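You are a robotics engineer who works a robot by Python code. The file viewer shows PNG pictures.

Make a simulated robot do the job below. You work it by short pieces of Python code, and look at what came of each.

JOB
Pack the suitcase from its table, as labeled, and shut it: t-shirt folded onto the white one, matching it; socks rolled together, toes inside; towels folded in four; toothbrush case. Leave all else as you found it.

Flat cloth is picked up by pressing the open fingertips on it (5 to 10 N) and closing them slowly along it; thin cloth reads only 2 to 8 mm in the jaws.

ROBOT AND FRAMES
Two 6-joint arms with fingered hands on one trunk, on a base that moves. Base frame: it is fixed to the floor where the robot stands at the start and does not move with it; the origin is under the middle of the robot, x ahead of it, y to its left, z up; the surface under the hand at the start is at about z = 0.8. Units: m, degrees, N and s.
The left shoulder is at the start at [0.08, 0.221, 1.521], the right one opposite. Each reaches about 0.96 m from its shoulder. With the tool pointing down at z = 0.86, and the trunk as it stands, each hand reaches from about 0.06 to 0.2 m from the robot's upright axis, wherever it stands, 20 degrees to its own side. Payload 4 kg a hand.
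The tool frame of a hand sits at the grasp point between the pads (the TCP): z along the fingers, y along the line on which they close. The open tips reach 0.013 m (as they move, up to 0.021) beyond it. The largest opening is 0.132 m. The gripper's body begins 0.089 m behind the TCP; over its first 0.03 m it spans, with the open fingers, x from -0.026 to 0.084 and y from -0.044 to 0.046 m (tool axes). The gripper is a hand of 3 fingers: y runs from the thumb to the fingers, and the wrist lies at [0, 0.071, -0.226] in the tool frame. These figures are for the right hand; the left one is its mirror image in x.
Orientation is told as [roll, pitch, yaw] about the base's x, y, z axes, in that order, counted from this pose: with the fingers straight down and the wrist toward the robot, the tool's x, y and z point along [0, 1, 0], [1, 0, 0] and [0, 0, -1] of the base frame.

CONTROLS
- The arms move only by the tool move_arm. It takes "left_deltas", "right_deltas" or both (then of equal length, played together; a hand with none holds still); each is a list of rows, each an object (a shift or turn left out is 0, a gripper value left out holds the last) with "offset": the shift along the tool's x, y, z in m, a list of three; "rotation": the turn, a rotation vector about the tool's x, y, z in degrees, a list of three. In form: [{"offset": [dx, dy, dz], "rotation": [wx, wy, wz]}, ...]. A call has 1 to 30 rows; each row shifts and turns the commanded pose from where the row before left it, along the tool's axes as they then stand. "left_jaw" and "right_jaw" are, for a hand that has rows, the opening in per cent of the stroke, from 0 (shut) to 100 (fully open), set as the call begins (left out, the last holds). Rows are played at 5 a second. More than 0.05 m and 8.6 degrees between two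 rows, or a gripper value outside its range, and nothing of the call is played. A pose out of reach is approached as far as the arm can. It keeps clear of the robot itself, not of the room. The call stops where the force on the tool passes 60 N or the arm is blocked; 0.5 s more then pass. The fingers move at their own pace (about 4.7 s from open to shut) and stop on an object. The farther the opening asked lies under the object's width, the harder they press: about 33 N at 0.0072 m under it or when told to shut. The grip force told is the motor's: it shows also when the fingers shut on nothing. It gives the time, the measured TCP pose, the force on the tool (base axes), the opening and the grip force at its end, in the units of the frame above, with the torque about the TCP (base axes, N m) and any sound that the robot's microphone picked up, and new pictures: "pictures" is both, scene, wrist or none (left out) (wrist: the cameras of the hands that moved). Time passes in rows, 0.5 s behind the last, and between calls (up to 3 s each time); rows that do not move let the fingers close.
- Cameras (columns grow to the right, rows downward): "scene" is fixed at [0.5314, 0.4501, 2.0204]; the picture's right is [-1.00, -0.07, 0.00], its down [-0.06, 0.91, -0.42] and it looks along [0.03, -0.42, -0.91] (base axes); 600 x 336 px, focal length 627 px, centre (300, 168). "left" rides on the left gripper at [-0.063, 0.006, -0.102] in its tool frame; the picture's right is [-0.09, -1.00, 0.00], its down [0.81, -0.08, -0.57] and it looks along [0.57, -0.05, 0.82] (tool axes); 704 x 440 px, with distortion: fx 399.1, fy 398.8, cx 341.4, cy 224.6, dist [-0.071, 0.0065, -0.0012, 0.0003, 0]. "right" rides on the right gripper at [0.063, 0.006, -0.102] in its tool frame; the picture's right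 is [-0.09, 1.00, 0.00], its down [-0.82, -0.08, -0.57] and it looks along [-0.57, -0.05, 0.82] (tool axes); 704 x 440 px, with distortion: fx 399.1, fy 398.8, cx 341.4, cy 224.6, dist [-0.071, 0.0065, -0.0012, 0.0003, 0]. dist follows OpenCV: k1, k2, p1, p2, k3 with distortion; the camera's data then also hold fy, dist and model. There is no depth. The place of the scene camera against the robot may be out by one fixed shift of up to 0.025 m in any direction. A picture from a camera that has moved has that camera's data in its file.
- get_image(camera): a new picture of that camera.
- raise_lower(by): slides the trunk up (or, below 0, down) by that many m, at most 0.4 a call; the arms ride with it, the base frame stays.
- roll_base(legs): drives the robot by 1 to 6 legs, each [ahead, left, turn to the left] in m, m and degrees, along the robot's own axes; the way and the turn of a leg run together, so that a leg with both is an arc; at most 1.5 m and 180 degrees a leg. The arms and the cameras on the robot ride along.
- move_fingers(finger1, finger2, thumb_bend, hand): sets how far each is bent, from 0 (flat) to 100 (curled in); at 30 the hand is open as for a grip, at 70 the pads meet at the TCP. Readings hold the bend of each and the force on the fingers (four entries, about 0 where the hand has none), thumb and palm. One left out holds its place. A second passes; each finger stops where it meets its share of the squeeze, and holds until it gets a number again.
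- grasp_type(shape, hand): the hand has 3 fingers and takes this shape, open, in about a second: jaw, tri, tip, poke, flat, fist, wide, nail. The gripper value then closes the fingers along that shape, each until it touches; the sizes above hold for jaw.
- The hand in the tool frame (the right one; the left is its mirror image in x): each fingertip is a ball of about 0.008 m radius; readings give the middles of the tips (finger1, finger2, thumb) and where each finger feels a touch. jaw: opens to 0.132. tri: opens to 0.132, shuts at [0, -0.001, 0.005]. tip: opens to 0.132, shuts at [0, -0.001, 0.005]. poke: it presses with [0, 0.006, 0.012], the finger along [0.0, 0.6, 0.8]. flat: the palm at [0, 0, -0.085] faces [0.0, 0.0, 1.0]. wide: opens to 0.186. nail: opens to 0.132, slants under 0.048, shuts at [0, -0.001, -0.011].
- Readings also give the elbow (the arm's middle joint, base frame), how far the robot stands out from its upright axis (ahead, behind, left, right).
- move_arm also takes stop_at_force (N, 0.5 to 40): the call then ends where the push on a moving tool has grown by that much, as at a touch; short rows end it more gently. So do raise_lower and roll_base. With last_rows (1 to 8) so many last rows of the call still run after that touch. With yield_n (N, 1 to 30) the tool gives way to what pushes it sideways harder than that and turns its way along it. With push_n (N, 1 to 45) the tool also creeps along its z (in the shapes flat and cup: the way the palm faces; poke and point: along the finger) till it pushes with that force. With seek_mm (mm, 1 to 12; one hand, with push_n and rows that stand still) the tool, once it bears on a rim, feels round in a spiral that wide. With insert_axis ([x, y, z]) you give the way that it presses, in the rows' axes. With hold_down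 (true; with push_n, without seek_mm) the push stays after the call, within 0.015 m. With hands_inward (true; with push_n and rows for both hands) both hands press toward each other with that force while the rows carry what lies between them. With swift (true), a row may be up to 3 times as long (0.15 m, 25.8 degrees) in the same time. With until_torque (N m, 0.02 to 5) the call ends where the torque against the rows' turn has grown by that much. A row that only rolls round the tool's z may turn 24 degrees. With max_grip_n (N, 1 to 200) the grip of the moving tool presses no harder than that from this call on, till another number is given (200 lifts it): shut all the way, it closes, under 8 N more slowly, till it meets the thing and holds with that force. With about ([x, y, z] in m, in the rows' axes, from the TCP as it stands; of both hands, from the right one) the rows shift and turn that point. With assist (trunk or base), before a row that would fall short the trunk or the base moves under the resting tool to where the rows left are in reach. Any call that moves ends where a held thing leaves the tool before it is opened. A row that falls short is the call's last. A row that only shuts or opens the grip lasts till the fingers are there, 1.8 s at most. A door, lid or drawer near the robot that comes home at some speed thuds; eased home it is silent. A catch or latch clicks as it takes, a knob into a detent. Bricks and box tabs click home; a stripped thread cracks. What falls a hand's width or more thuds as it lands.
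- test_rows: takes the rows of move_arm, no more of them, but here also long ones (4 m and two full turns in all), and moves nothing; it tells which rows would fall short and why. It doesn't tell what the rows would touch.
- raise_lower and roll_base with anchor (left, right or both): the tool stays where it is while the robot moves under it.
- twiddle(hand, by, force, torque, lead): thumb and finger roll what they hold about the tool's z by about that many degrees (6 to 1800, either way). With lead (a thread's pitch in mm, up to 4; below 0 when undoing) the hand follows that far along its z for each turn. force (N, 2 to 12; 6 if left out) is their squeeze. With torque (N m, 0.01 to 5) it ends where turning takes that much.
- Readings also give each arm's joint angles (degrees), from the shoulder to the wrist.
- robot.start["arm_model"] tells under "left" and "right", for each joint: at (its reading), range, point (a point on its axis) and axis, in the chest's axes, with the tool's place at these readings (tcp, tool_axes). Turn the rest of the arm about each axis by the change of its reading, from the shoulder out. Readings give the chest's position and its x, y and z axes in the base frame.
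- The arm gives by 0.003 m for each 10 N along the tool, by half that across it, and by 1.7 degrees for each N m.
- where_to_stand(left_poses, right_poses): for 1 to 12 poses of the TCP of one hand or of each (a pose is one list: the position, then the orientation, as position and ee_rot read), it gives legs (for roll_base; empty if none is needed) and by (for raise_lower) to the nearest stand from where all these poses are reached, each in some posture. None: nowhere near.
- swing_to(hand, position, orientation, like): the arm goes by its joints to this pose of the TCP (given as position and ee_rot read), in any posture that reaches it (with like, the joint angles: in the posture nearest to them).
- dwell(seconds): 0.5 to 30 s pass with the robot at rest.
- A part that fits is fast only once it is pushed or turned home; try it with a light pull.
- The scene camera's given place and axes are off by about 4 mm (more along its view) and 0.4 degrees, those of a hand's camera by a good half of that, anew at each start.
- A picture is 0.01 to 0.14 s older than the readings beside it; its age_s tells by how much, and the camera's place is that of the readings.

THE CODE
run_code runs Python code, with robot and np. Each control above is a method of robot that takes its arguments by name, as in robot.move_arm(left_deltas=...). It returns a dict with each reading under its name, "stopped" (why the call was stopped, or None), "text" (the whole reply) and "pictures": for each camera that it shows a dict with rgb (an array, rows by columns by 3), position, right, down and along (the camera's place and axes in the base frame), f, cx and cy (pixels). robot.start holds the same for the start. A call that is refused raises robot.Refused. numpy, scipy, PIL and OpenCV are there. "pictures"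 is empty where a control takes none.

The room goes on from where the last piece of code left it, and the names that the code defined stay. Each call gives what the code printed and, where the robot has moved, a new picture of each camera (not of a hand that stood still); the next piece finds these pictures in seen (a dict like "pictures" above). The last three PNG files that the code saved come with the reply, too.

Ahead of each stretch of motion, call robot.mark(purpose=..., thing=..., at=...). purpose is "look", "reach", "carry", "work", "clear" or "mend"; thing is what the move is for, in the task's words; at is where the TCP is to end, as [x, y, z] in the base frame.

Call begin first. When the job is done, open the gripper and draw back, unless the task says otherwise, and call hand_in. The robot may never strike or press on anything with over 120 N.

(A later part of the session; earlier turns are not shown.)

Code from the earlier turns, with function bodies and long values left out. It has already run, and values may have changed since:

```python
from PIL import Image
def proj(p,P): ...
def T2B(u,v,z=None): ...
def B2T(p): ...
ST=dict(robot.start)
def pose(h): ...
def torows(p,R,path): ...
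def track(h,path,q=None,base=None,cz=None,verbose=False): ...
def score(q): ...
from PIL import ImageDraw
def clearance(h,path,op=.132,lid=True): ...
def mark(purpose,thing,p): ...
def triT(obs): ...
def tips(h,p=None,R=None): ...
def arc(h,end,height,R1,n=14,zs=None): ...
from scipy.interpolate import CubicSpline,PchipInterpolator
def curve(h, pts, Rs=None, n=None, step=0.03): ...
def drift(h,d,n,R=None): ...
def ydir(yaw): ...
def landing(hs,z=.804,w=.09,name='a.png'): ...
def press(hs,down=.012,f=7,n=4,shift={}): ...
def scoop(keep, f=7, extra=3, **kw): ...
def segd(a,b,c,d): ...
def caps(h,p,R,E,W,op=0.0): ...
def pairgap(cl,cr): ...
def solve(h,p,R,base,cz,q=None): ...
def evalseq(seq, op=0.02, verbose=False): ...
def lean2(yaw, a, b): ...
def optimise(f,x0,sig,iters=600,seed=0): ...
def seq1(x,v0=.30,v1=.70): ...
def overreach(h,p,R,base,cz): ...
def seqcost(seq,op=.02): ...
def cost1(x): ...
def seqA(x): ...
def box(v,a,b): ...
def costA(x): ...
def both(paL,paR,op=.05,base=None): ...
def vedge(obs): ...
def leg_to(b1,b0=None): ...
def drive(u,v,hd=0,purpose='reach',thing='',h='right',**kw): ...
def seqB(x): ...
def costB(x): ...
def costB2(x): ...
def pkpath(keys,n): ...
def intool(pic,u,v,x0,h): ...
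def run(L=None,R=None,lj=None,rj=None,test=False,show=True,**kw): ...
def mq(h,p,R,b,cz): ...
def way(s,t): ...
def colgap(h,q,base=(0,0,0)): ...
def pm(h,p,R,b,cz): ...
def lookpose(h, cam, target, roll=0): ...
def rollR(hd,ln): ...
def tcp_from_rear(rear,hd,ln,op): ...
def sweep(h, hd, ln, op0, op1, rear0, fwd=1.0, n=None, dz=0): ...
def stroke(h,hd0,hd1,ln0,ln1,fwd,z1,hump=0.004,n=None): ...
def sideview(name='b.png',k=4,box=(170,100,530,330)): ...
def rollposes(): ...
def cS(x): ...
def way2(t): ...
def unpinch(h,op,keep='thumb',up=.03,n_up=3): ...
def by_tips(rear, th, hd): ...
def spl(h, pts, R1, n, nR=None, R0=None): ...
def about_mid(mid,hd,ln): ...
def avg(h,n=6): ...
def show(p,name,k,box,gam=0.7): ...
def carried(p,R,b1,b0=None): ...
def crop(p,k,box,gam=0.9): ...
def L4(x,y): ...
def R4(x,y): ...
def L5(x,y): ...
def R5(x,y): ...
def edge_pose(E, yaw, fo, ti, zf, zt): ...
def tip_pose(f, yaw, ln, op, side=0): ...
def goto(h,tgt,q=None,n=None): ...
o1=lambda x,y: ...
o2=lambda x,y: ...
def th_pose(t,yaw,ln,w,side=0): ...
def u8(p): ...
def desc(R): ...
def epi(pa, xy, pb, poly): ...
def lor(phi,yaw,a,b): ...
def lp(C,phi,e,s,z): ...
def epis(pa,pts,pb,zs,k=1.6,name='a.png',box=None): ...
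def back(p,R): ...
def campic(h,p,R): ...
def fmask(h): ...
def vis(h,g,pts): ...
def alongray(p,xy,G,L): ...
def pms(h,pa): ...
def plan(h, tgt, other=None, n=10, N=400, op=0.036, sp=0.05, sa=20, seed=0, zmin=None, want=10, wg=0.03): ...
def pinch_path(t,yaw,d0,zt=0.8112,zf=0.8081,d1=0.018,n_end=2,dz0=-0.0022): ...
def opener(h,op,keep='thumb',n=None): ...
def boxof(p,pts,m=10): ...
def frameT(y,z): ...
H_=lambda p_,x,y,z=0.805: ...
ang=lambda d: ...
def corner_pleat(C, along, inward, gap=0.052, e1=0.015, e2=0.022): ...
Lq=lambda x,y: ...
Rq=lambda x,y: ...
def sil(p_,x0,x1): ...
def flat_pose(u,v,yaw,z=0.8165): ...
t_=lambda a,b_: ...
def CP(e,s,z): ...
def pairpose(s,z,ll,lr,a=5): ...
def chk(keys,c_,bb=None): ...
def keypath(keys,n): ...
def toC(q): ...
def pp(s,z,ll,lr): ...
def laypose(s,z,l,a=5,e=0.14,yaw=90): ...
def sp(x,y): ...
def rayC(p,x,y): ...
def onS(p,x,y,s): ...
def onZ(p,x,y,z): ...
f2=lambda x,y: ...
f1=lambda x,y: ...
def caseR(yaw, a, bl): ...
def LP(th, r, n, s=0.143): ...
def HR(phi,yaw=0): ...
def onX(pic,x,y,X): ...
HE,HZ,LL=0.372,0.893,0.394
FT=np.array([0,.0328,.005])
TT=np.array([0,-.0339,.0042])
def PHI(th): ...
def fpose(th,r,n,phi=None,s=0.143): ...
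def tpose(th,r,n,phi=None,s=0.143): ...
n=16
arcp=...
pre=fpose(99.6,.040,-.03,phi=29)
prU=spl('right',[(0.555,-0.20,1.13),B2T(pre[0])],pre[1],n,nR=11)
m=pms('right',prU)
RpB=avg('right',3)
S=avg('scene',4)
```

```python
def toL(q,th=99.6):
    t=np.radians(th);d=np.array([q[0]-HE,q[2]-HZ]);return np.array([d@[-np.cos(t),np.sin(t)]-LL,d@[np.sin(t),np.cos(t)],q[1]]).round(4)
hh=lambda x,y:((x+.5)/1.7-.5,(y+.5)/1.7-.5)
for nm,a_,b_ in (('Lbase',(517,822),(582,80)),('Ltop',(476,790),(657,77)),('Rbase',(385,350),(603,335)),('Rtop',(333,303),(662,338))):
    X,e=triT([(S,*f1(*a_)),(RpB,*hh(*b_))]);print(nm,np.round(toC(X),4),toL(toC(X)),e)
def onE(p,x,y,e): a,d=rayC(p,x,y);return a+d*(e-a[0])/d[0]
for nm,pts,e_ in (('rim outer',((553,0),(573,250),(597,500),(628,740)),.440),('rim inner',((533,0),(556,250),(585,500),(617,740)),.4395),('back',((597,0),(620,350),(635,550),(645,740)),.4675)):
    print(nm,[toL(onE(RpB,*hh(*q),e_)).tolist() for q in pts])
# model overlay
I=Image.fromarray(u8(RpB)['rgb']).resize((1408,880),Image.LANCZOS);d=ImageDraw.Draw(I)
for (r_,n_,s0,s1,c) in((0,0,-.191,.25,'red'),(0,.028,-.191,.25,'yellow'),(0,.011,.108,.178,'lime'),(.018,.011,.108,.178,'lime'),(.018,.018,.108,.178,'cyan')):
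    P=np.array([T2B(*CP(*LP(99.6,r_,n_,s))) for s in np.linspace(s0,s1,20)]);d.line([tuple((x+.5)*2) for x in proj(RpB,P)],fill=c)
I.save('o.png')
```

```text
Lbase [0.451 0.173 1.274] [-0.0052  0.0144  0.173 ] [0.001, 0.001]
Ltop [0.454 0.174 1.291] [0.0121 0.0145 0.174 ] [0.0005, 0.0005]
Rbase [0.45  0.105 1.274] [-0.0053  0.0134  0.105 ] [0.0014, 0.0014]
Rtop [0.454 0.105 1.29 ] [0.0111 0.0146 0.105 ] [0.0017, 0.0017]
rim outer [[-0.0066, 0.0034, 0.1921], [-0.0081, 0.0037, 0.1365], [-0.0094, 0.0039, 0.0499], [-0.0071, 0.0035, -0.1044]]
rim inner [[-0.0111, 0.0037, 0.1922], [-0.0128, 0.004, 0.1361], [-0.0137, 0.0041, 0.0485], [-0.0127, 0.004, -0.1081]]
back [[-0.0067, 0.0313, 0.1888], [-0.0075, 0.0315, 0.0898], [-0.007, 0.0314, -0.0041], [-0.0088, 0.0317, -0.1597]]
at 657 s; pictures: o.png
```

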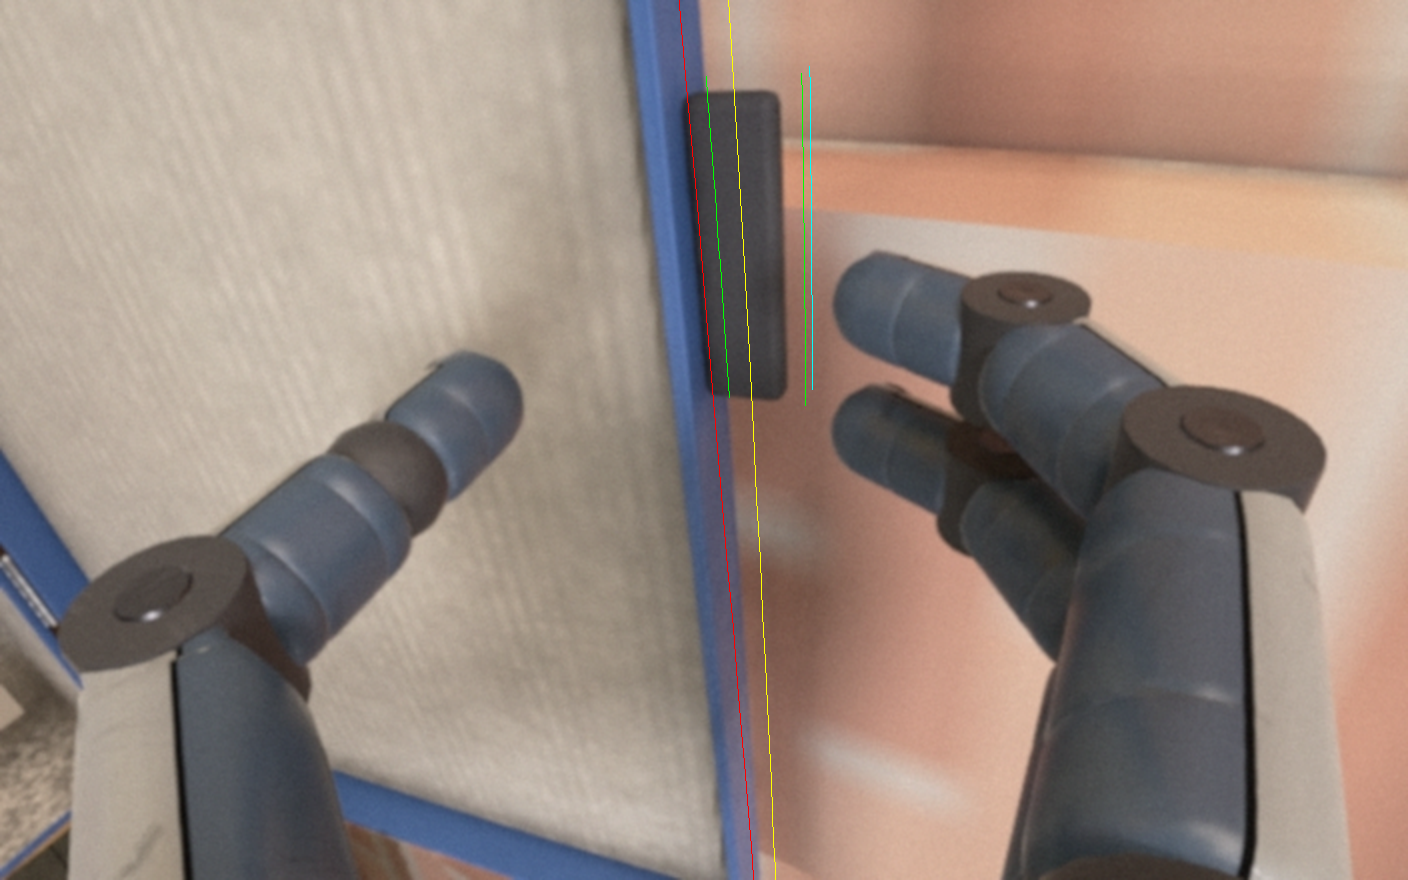

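```python
LL=0.3885;SS=0.140
ks=[(.041,-.012,33),(.037,.008,38),(.032,.025,42),(.023,.032,44),(.015,.0325,45),(.011,.032,45)]
pr=[fpose(100,r_,n_,ph,SS) for r_,n_,ph in ks];print(pms('right',pr),clearance('right',pr,.05))
mark('reach','suitcase lid',pr[-1][0]);r=run(None,pr)
print([toL(toC(t),100) for t in tips('right')])
Rp=avg('right',2);show(Rp,'r.png',1.5,(0,0,704,440),0.8);S=avg('scene',3);show(S,'s.png',7,(140,130,280,260),0.7)
```

```text
[8, 7, 8, 9, 9, 9] {'wall': 0.034, 'lid': -0.009, 'case': 0.341, 'table': 0.425}
t 659.0 stopped None base [-0.084, -0.1117, 18.6] cz 1.5745
  right T [ 0.6967 -0.0644  1.261 ] rpy [0.4, -45.0, 23.0] F [-0.1, 1.4, 0.7] open 0.0499 grip 0.2 q [-19.7, 53.6, 0.0, 57.9, -1.1, -106.4, 14.5]
[array([0.0102, 0.0323, 0.151 ]), array([0.011 , 0.0311, 0.128 ]), array([-0.0435, -0.007 ,  0.141 ])]
at 659 s; pictures: scene, right, r.png, s.png
```

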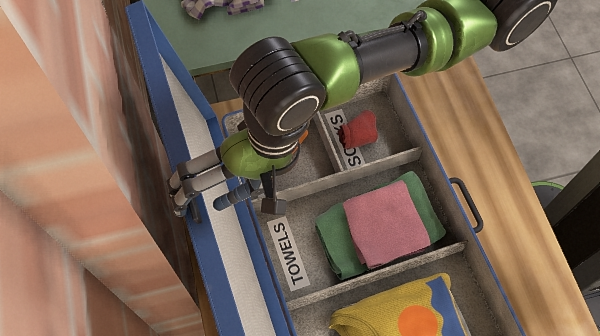

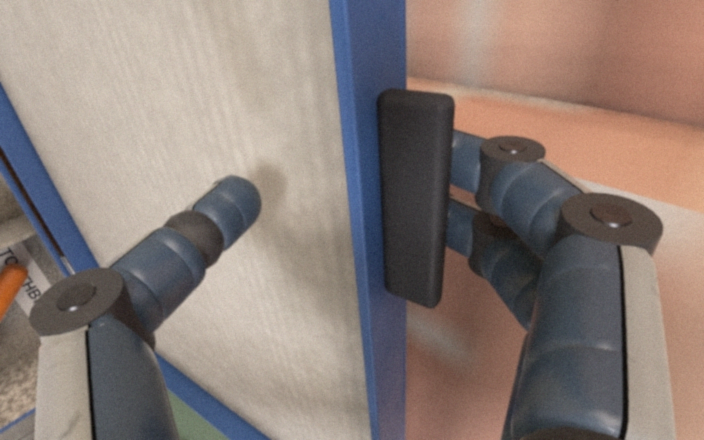

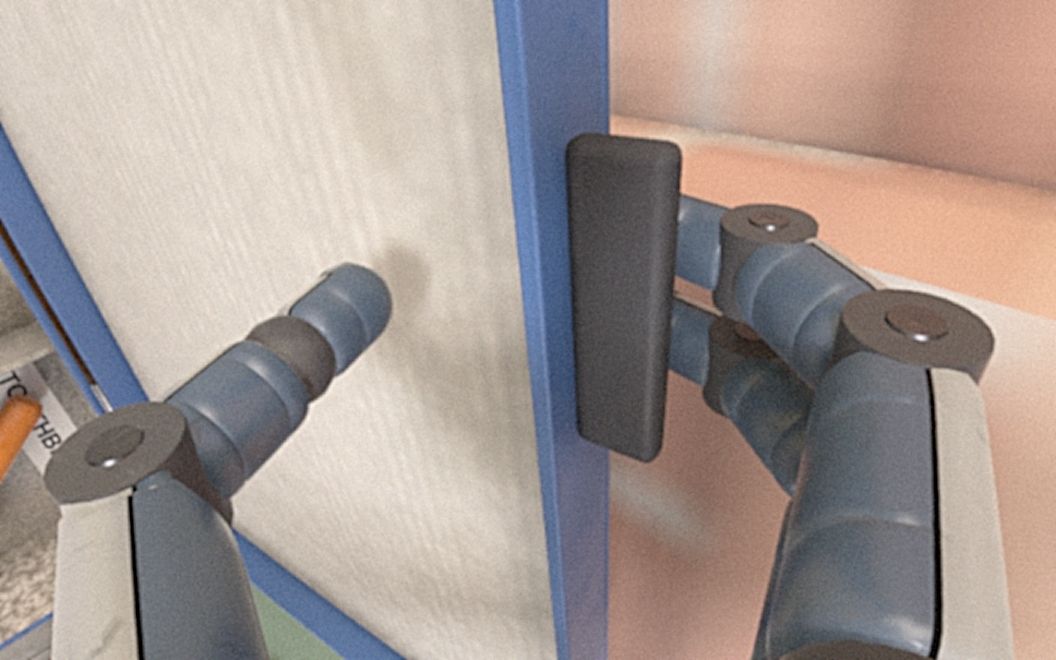

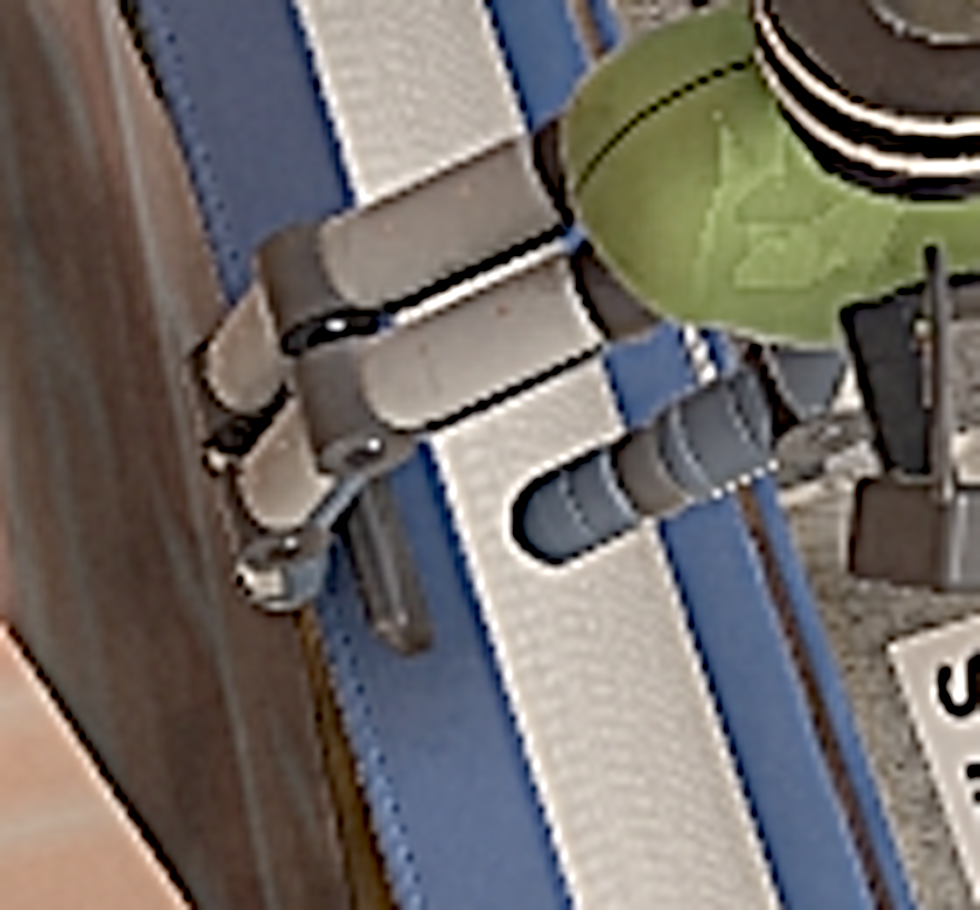

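```python
pr=[fpose(t,.0105,.027,None,SS) for t in(100,98.5,97,95,93)];print(pms('right',pr))
mark('work','suitcase lid',tpose(0,.012,.003,None,SS)[0])
r=run(None,pr,stop_at_force=9);print(r['right_finger forces'],r['right_fingertips'],r.get('sound'))
print([toL(toC(t),93) for t in tips('right')])
Rp=avg('right',2);show(Rp,'r.png',1.5,(0,0,704,440),0.8)
```

```text
[8, 7, 7, 6, 6]
t 661.5 stopped None base [-0.084, -0.1117, 18.6] cz 1.5745
  right T [ 0.6474 -0.0688  1.267 ] rpy [-0.2, -53.1, 23.4] F [1.2, 1.6, 0.7] open 0.0499 grip 0.0 q [-21.8, 40.2, 0.0, 81.5, -4.1, -109.0, 15.1]
[0.7, 0.6, 0.1, 0.0, 0.1, 0.0] [[0.0113, 0.033, 0.0056], [-0.0118, 0.0326, 0.0044], [0.0004, -0.0339, 0.0042]] None
[array([0.0105, 0.0272, 0.152 ]), array([0.0104, 0.0262, 0.129 ]), array([-0.0446, -0.011 ,  0.141 ])]
at 662 s; pictures: scene, right, r.png
```

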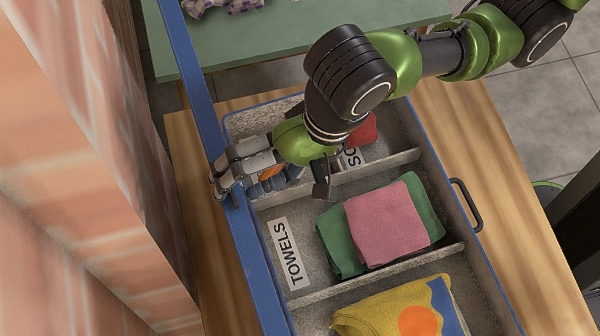

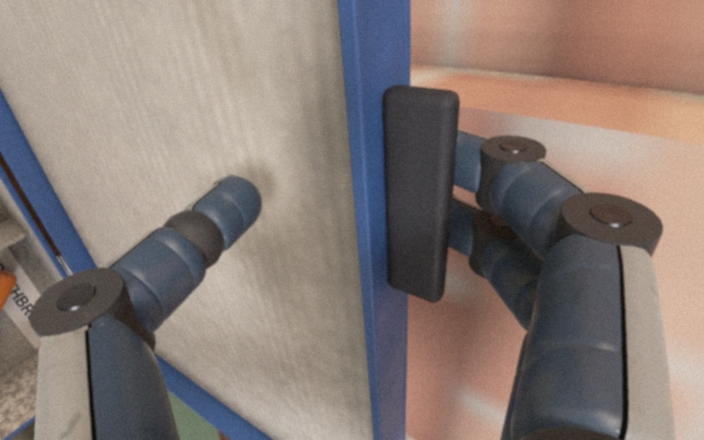

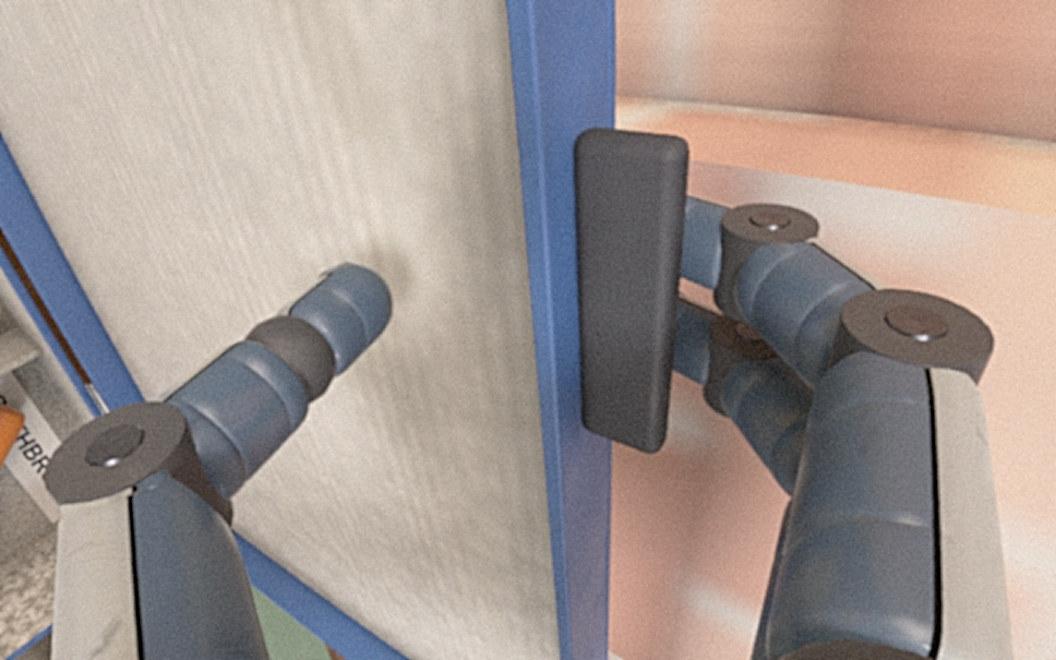

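```python
pr=[fpose(t,.0105,.027,None,SS) for t in np.linspace(93,70,10)[1:]];print(pms('right',pr))
r=run(None,pr);print(r['right_finger forces'],r['right_fingertips'],[k for k in r if 'sound' in k or 'hear' in k])
print([toL(toC(t),70) for t in tips('right')])
Rp=avg('right',2);show(Rp,'r.png',1.5,(0,0,704,440),0.8)
```

```text
[6, 7, 7, 8, 8, 9, 9, 9, 9]
t 663.9 stopped None base [-0.084, -0.1117, 18.6] cz 1.5745
  right T [ 0.4946 -0.0823  1.249 ] rpy [0.2, -66.1, 22.9] F [0.1, 0.8, 0.7] open 0.0502 grip 0.1 q [-29.7, 12.1, 0.0, 117.7, -11.1, -105.5, 19.8]
[0.1, 0.2, 0.0, 0.1, 0.0, 0.1] [[0.0113, 0.033, 0.0056], [-0.0118, 0.0326, 0.0044], [0.0004, -0.0339, 0.0042]] []
[array([0.0103, 0.027 , 0.151 ]), array([0.0106, 0.0261, 0.128 ]), array([-0.0374, -0.0201,  0.141 ])]
at 664 s; pictures: scene, right, r.png
```

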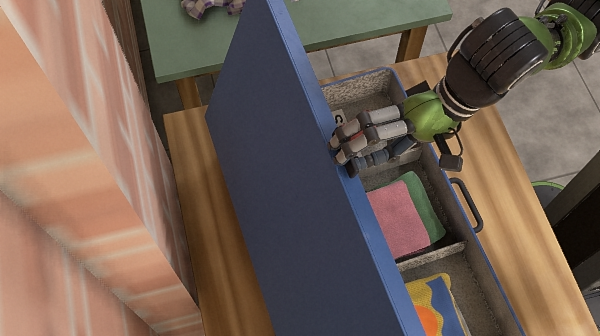

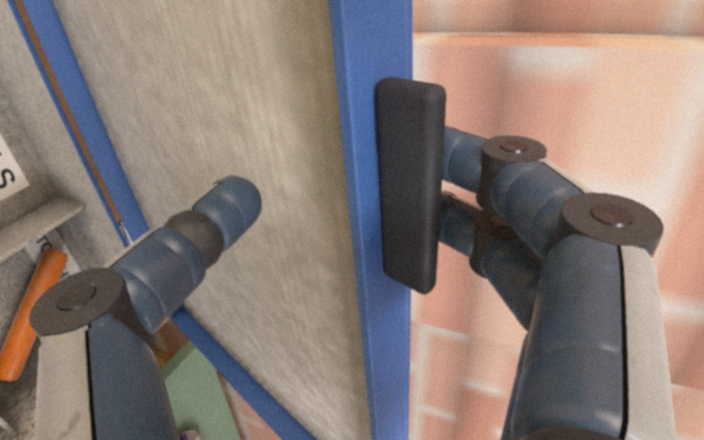

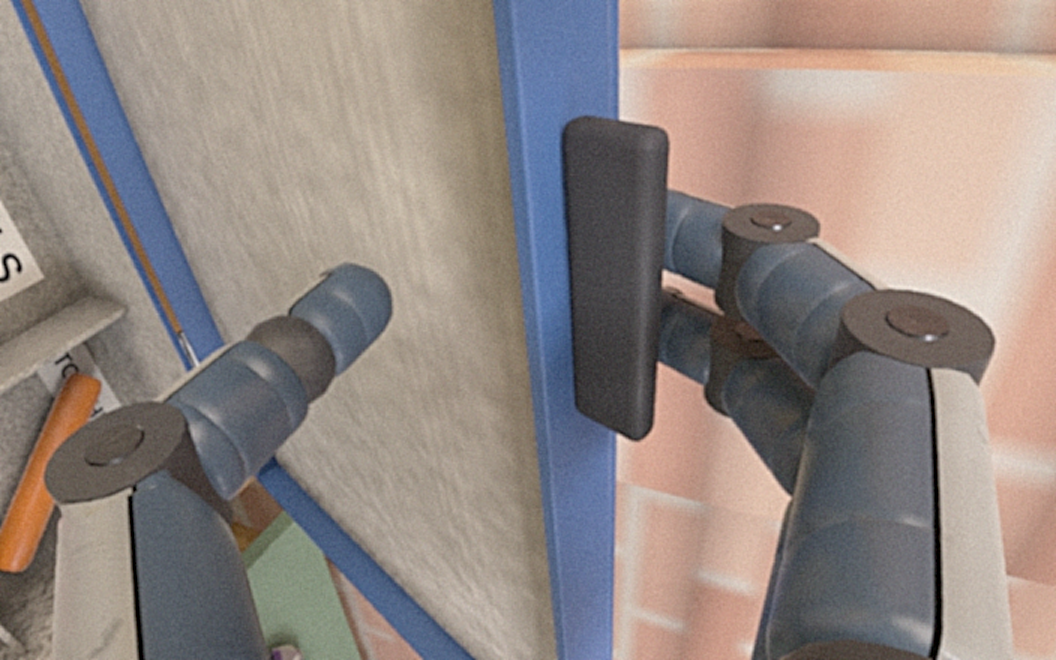

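```python
pr=[fpose(t,.0105,.027,ph,SS) for t,ph in zip(np.linspace(70,55,7)[1:],np.linspace(24,22,7)[1:])];print(pms('right',pr))
r=run(None,pr);print(r['right_finger forces'],r['right_fingertips'],r['text'][-300:])
print([toL(toC(t),55) for t in tips('right')])
Rp=avg('right',2);show(Rp,'r.png',1.5,(0,0,704,440),0.8)
```

```text
[9, 10, 11, 12, 14, 15]
t 665.7 stopped None base [-0.084, -0.1117, 18.6] cz 1.5745
  right T [ 0.4019 -0.0903  1.2066] rpy [-1.0, -67.8, 23.9] F [0.0, 0.9, -2.1] open 0.0518 grip 0.0 q [-37.4, -3.9, 0.0, 127.9, -15.2, -99.8, 26.9]
[0.0, 0.1, 0.1, 0.0, 2.8, 0.0] [[0.0113, 0.033, 0.0056], [-0.0118, 0.0326, 0.0044], [0.0004, -0.0354, 0.0042]] rn about the tool's z of: [130.0, -210.0]
trunk travel left (down, up): [-0.826, 0.014]
robot x, y, heading: [-0.084, -0.1117, 18.6]
stands out: [0.55, 0.29, 0.55, 0.32]
chest position: [-0.0815, -0.1086, 1.5745]
chest axes: [[0.949, 0.3154, -0.002], [-0.3154, 0.949, -0.0009], [0.0016, 0.0015, 1.0]]
[array([0.0092, 0.0282, 0.152 ]), array([0.0098, 0.0274, 0.128 ]), array([-0.0269, -0.03  ,  0.14  ])]
at 666 s; pictures: scene, right, r.png
```

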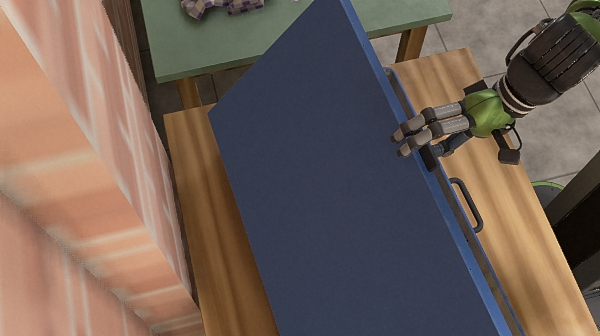

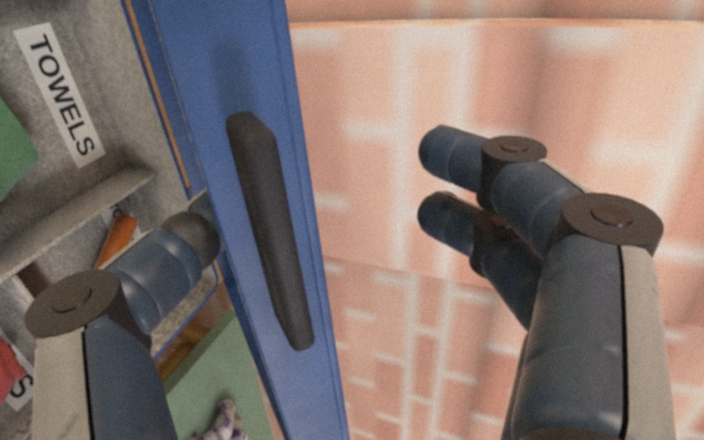

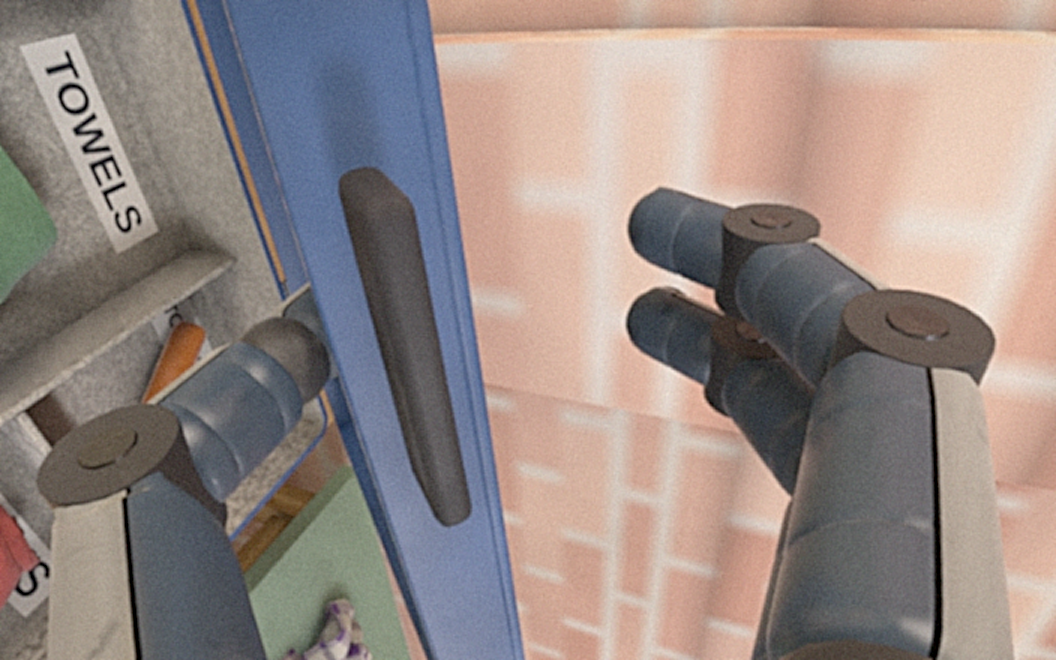

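```python
q=toC(tips('right')[2]);d=np.array([HE-q[0],q[2]-HZ]);th0=np.degrees(np.arctan2(d[1],d[0]));r0=np.linalg.norm(d)-LL;print(th0,r0)
ths=np.r_[np.linspace(th0,8,17)[1:],6,4.8]
pr=[tpose(t,np.interp(t,[4.8,14,th0],[-.016,-.024,r0]),0,np.interp(t,[5,th0],[25,22]),SS) for t in ths];print(pms('right',pr),both([pose('left')]*len(pr),pr,.05))
r=run(None,pr);print(r['right_finger forces'],r['right_fingertips'],r['text'][:600])
print([np.round(toC(t),4) for t in tips('right')])
Rp=avg('right',2);show(Rp,'r.png',1.5,(0,0,704,440),0.8);S=avg('scene',3);show(S,'s.png',6,(390,110,560,270),0.7)
```

```text
50.25508073354101 -0.025643278965374605
[17, 18, 19, 19, 20, 20, 21, 23, 24, 26, 28, 30, 33, 34, 34, 33, 33, 33] [0.264, 0.258, 0.25, 0.241, 0.233, 0.225, 0.219, 0.213, 0.208, 0.204, 0.201, 0.199, 0.198, 0.198, 0.198, 0.2, 0.202, 0.203]
t 669.9 stopped None base [-0.084, -0.1117, 18.6] cz 1.5745
  right T [ 0.2639 -0.1027  0.956 ] rpy [0.5, -65.3, 22.7] F [0.6, 1.5, -2.3] open 0.0502 grip 0.1 q [-55.9, -23.0, 0.0, 102.5, -21.6, -64.4, 58.1]
[0.0, 0.0, 0.0, 0.0, 2.6, 0.0] [[0.0113, 0.033, 0.0056], [-0.0118, 0.0326, 0.0044], [0.0001, -0.0334, 0.0041]] time_s: 669.9
left_position: [0.1997, 0.4558, 1.0359]
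left_ee_rot: [-22.0, -4.1, 124.0]
left_force: [-0.2, 1.2, -0.9]
left_wrist_torque: [-0.22, -0.04, -0.1]
left_opening: 0.04
left_grip_force: 0.1
left_shape: jaw
left_bend: [58.0, 58.0, 58.0]
left_finger forces: [0.0, 0.1, 0.1, 0.0, 0.0, 0.1]
left_fingertips: [[-0.0122, 0.0287, 0.005], [0.012, 0.0269, 0.0056], [-0.0004, -0.029, 0.0036]]
left_joint angles: [43.7, -0.8, 0.0, 105.7, 42.3, -102.5, 63.6]
left_elbow: [-0.062, 0.153, 1.199]
right_position: [0.2828, -0.0151, 0.956]
right_ee_rot: [0.5, -65.3, 22.7]
right_force: [0.6, 1.5, -2.3]
right_
[array([0.03 , 0.151, 0.984]), array([0.029, 0.128, 0.984]), array([0.001, 0.14 , 0.924])]
at 670 s; pictures: scene, right, r.png, s.png
```

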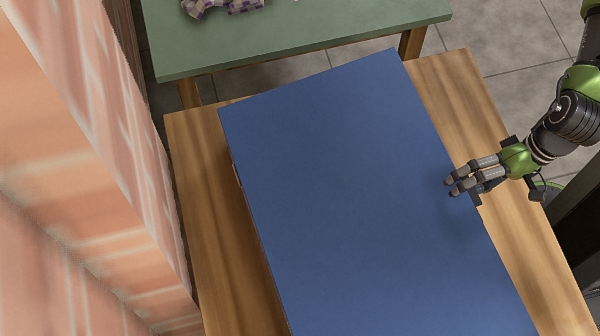

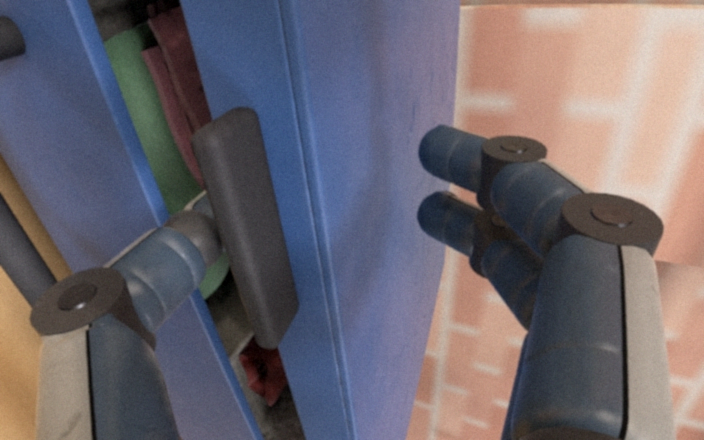

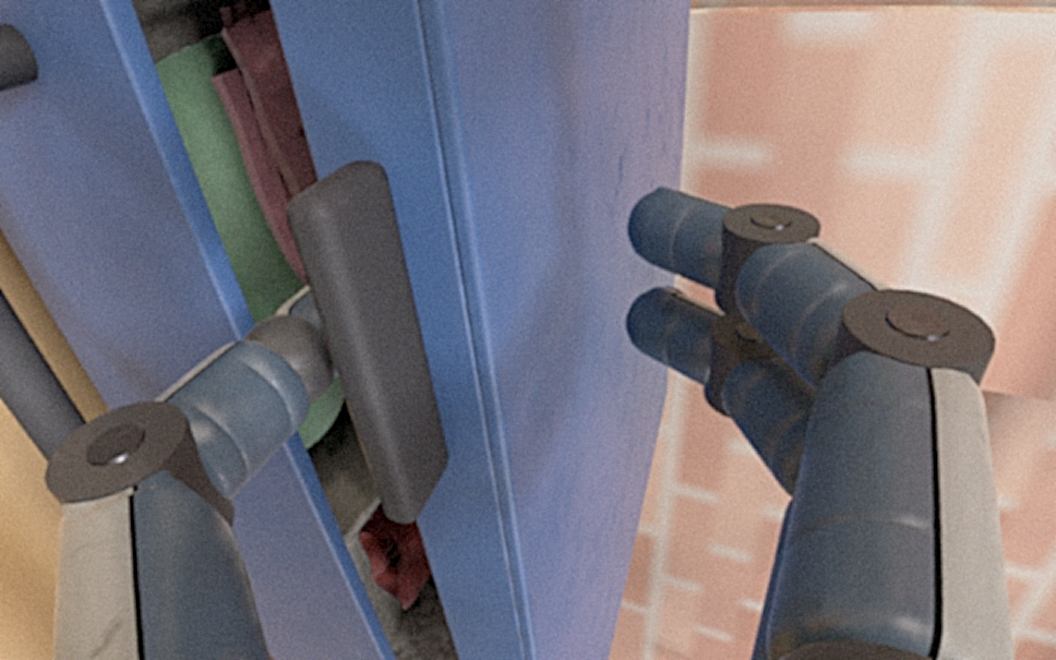

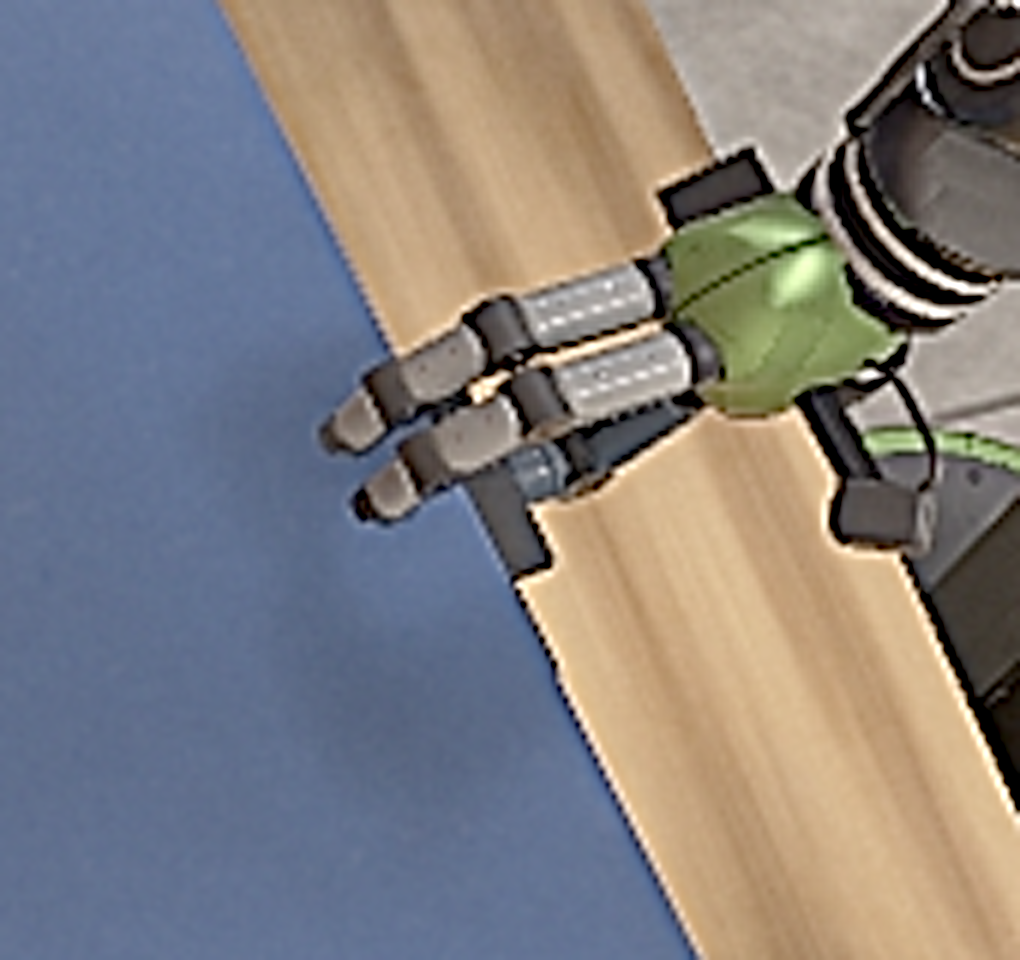

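```python
h15=lambda x,y:((x+.5)/1.5-.5,(y+.5)/1.5-.5);s6=lambda x,y:(390+(x+.5)/6-.5,110+(y+.5)/6-.5)
for nm,a_,b_ in (('outer top L',(551,565),(312,196)),('base top L',(514,581),(384,165))):
    X,e=triT([(S,*s6(*a_)),(Rp,*h15(*b_))]);print(nm,toC(X),e,onS(Rp,*h15(*b_),.1745).round(4))
print('outer bottom L',onS(Rp,*h15(287,208),.1745).round(4),'outer R',onS(Rp,*h15(402,521),.1045).round(4),'base R',onS(Rp,*h15(447,465),.1045).round(4))
for e_ in(-.016,-.02):
  print(e_,'base rim',[onE(Rp,*h15(*q),e_).round(4).tolist() for q in((105,5),(225,330),(385,655))],'lid rim',[onE(Rp,*h15(*q),e_+.002).round(4).tolist() for q in((270,5),(298,150),(455,655))])
print([onZ(Rp,*h15(*q),.892).round(4).tolist() for q in((105,5),(225,330),(385,655))])
```

```text
outer top L [-0.03   0.18   0.953] [0.0003, 0.0003] [-0.0183  0.1745  0.9411]
base top L [-0.017  0.18   0.954] [0.0014, 0.0014] [-0.0051  0.1745  0.9446]
outer bottom L [-0.0228  0.1745  0.9403] outer R [-0.0211  0.1045  0.9416] base R [-0.0042  0.1045  0.9427]
-0.016 base rim [[-0.016, 0.2018, 0.9077], [-0.016, 0.1419, 0.9037], [-0.016, 0.0114, 0.9078]] lid rim [[-0.014, 0.1991, 0.9389], [-0.014, 0.1796, 0.9365], [-0.014, 0.0305, 0.937]]
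-0.02 base rim [[-0.02, 0.202, 0.9138], [-0.02, 0.1459, 0.9101], [-0.02, 0.0236, 0.9139]] lid rim [[-0.018, 0.1994, 0.9429], [-0.018, 0.1811, 0.9406], [-0.018, 0.0411, 0.9412]]
[[-0.0057, 0.2015, 0.892], [-0.0087, 0.1347, 0.892], [-0.0056, -0.0203, 0.892]]
at 670 s; pictures: none, as the robot has not moved
```

```python
p,R=pose('right');S=avg('scene',6)
I=Image.fromarray(u8(S)['rgb']).crop((430,150,530,220)).resize((1200,840),Image.BICUBIC);d=ImageDraw.Draw(I)
def dot(P,c,rr=5):
    x,y=proj(S,np.array([P]))[0];x=(x+.5-430)*12;y=(y+.5-150)*12;d.ellipse([x-rr,y-rr,x+rr,y+rr],outline=c,width=2)
for t in ST['right_fingertips']: dot(p+R@np.array(t),'yellow',50)
for t in([0,-.0411,-.0106],[.01,-.0553,-.0443],[.021,.042,-.0167],[.022,.0489,-.047]): dot(p+R@np.array(t),'cyan',8)
for e_ in(-.005,-.016,-.023,-.034): dot(T2B(*CP(e_,.1745,.952)),'red')
I.save('o.png')
print([onZ(S,*q,z).round(4).tolist() for q,z in(((394.5,46),.962),((218,109),.921),((519,334),.962),((292,335),.921))])
print(Rp['position'],toC(B2T(Rp['position'])),r['right_wrist_torque'])
I=Image.fromarray(u8(Rp)['rgb']).resize((1408,880),Image.LANCZOS);d=ImageDraw.Draw(I)
for (e_,z_,s0,s1,c) in((-.006,.892,-.191,.25,'red'),(-.016,.892,-.191,.25,'yellow'),(-.032,.9455,.1045,.1745,'lime'),(-.022,.942,.1045,.1745,'cyan')):
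    P=np.array([T2B(*CP(e_,s,z_)) for s in np.linspace(s0,s1,20)]);d.line([tuple((x+.5)*2) for x in proj(Rp,P)],fill=c)
for t in ST['right_fingertips']:
    x,y=(proj(Rp,np.array([p+R@np.array(t)]))[0]+.5)*2;d.ellipse([x-50,y-50,x+50,y+50],outline='yellow')
I.save('o2.png')
```

```text
[[-0.0129, -0.1891, 0.962], [0.3678, -0.1912, 0.921], [0.0182, 0.4122, 0.962], [0.3727, 0.2824, 0.921]]
[0.1745 0.0077 1.0043] [-0.079  0.204  1.004] [-0.04, -0.01, -0.15]
at 670 s; pictures: o.png, o2.png
```

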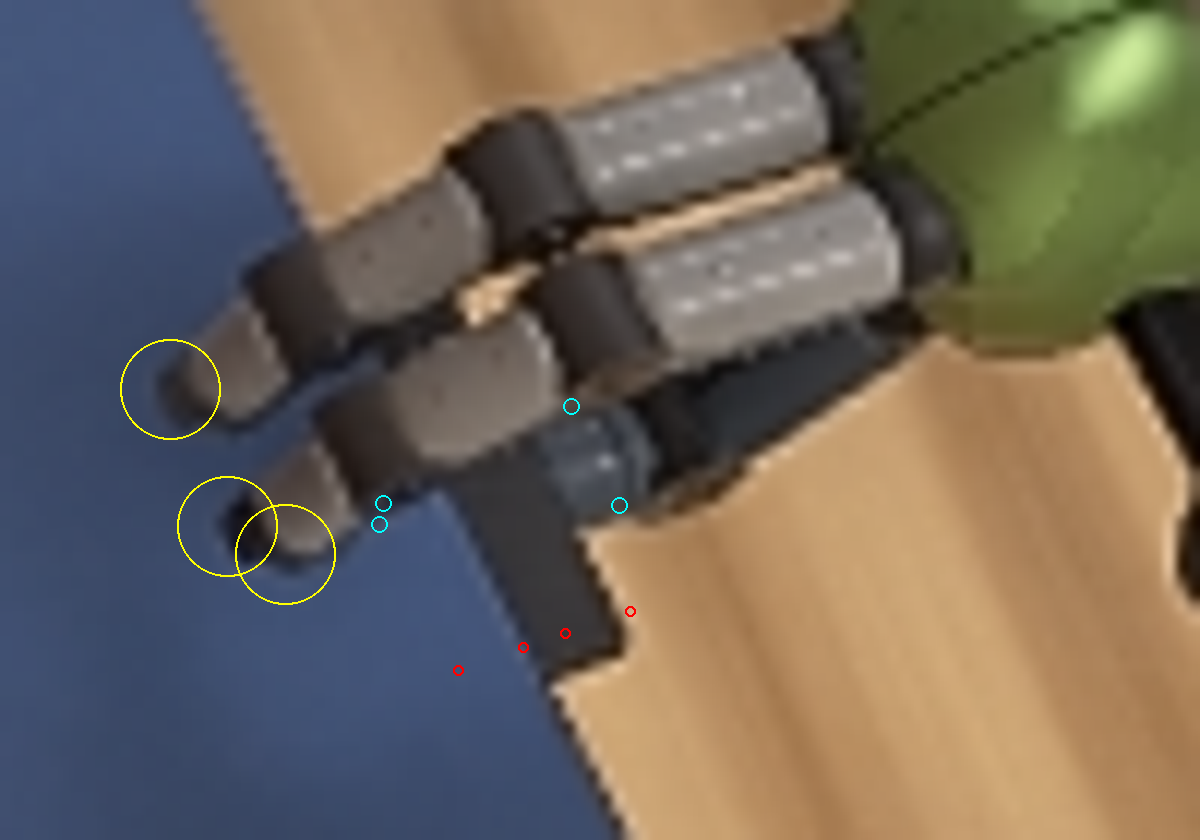

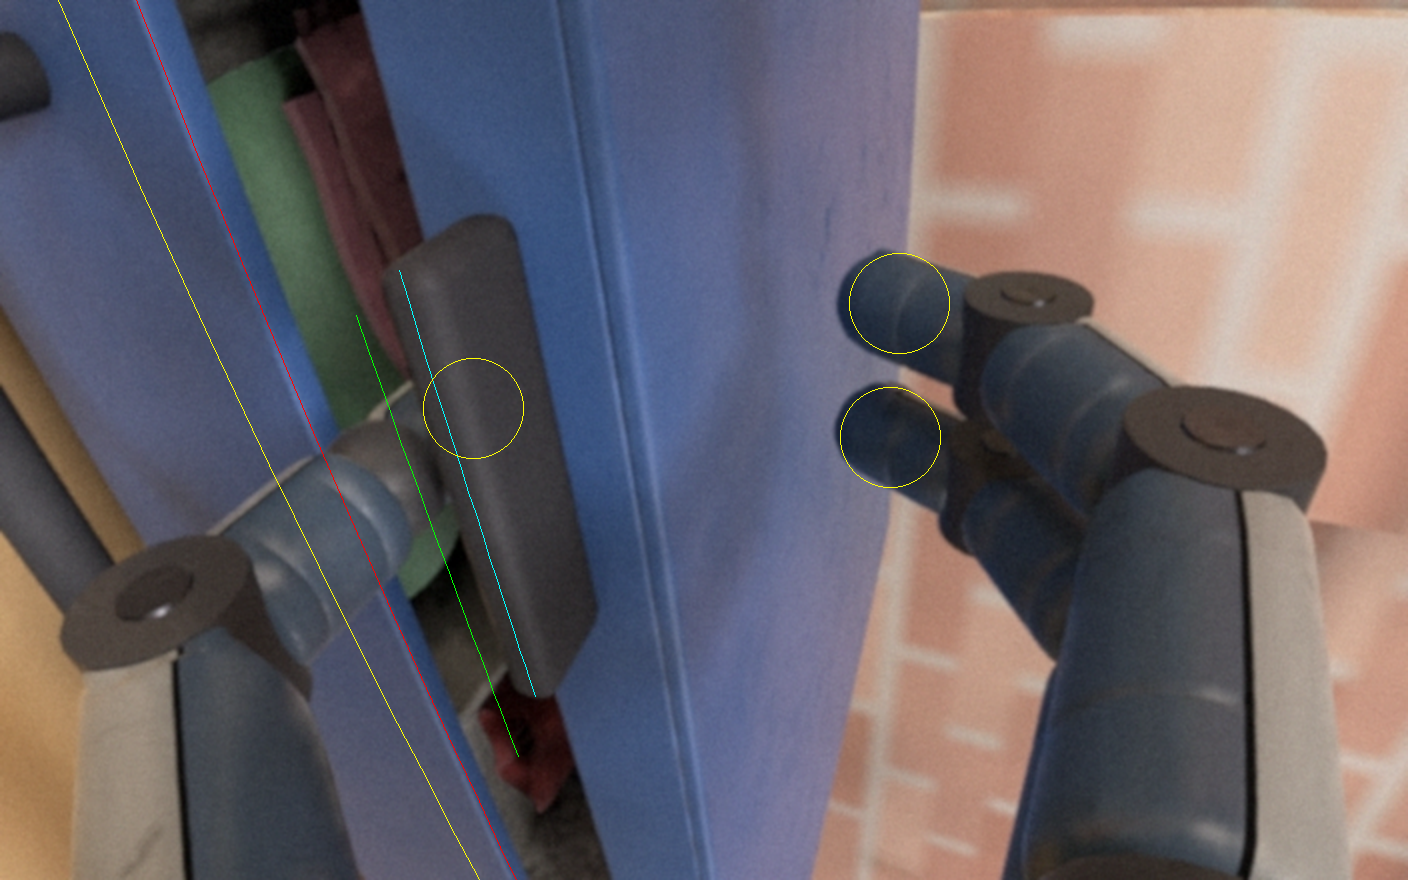

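```python
Rh=HR(25)
def thumbat(e,z,R=Rh): return T2B(*CP(e,SS,z))-R@TT,R
ez=[(-.002,.917),(-.005,.910),(-.009,.906),(-.013,.9045),(-.016,.904),(-.0185,.9035),(-.0205,.902),(-.0213,.899),(-.0218,.896),(-.022,.893),(-.022,.890),(-.0225,.887)]
pr=[thumbat(*q) for q in ez];print(pms('right',pr))
r=run(None,pr,stop_at_force=10);print(r['right_finger forces'],[k for k in r.keys()]);print([l for l in r['text'].split('\n') if any(w in l.lower() for w in('sound','thud','click','hear'))])
print([np.round(toC(t),4) for t in tips('right')])
Rp=avg('right',2);show(Rp,'r.png',1.6,(0,0,704,440),0.8);S=avg('scene',3);show(S,'s.png',2,(0,0,600,336),0.8)
```

```text
[32, 32, 32, 31, 31, 31, 30, 30, 30, 30, 30, 30]
t 673.7 stopped None base [-0.084, -0.1117, 18.6] cz 1.5745
  right T [ 0.2407 -0.1041  0.92  ] rpy [-0.2, -64.6, 23.4] F [0.2, 0.6, 0.6] open 0.0496 grip 0.0 q [-60.7, -22.8, 0.0, 96.4, -23.3, -61.3, 65.0]
[0.0, 0.0, 0.0, 0.0, 0.0, 0.0] ['stopped', 'text', 'time_s', 'left_position', 'left_ee_rot', 'left_force', 'left_wrist_torque', 'left_opening', 'left_grip_force', 'left_shape', 'left_bend', 'left_finger forces', 'left_fingertips', 'left_joint angles', 'left_elbow', 'right_position', 'right_ee_rot', 'right_force', 'right_wrist_torque', 'right_opening', 'right_grip_force', 'right_shape', 'right_bend', 'right_finger forces', 'right_fingertips', 'right_joint angles', 'right_elbow', "right joints allow a turn about the tool's z of", 'trunk travel left (down, up)', 'robot x, y, heading', 'stands out', 'chest position', 'chest axes', 'pictures']
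[]
[array([0.007, 0.152, 0.947]), array([0.006, 0.129, 0.948]), array([-0.023,  0.141,  0.888])]
at 674 s; pictures: scene, right, r.png, s.png
```

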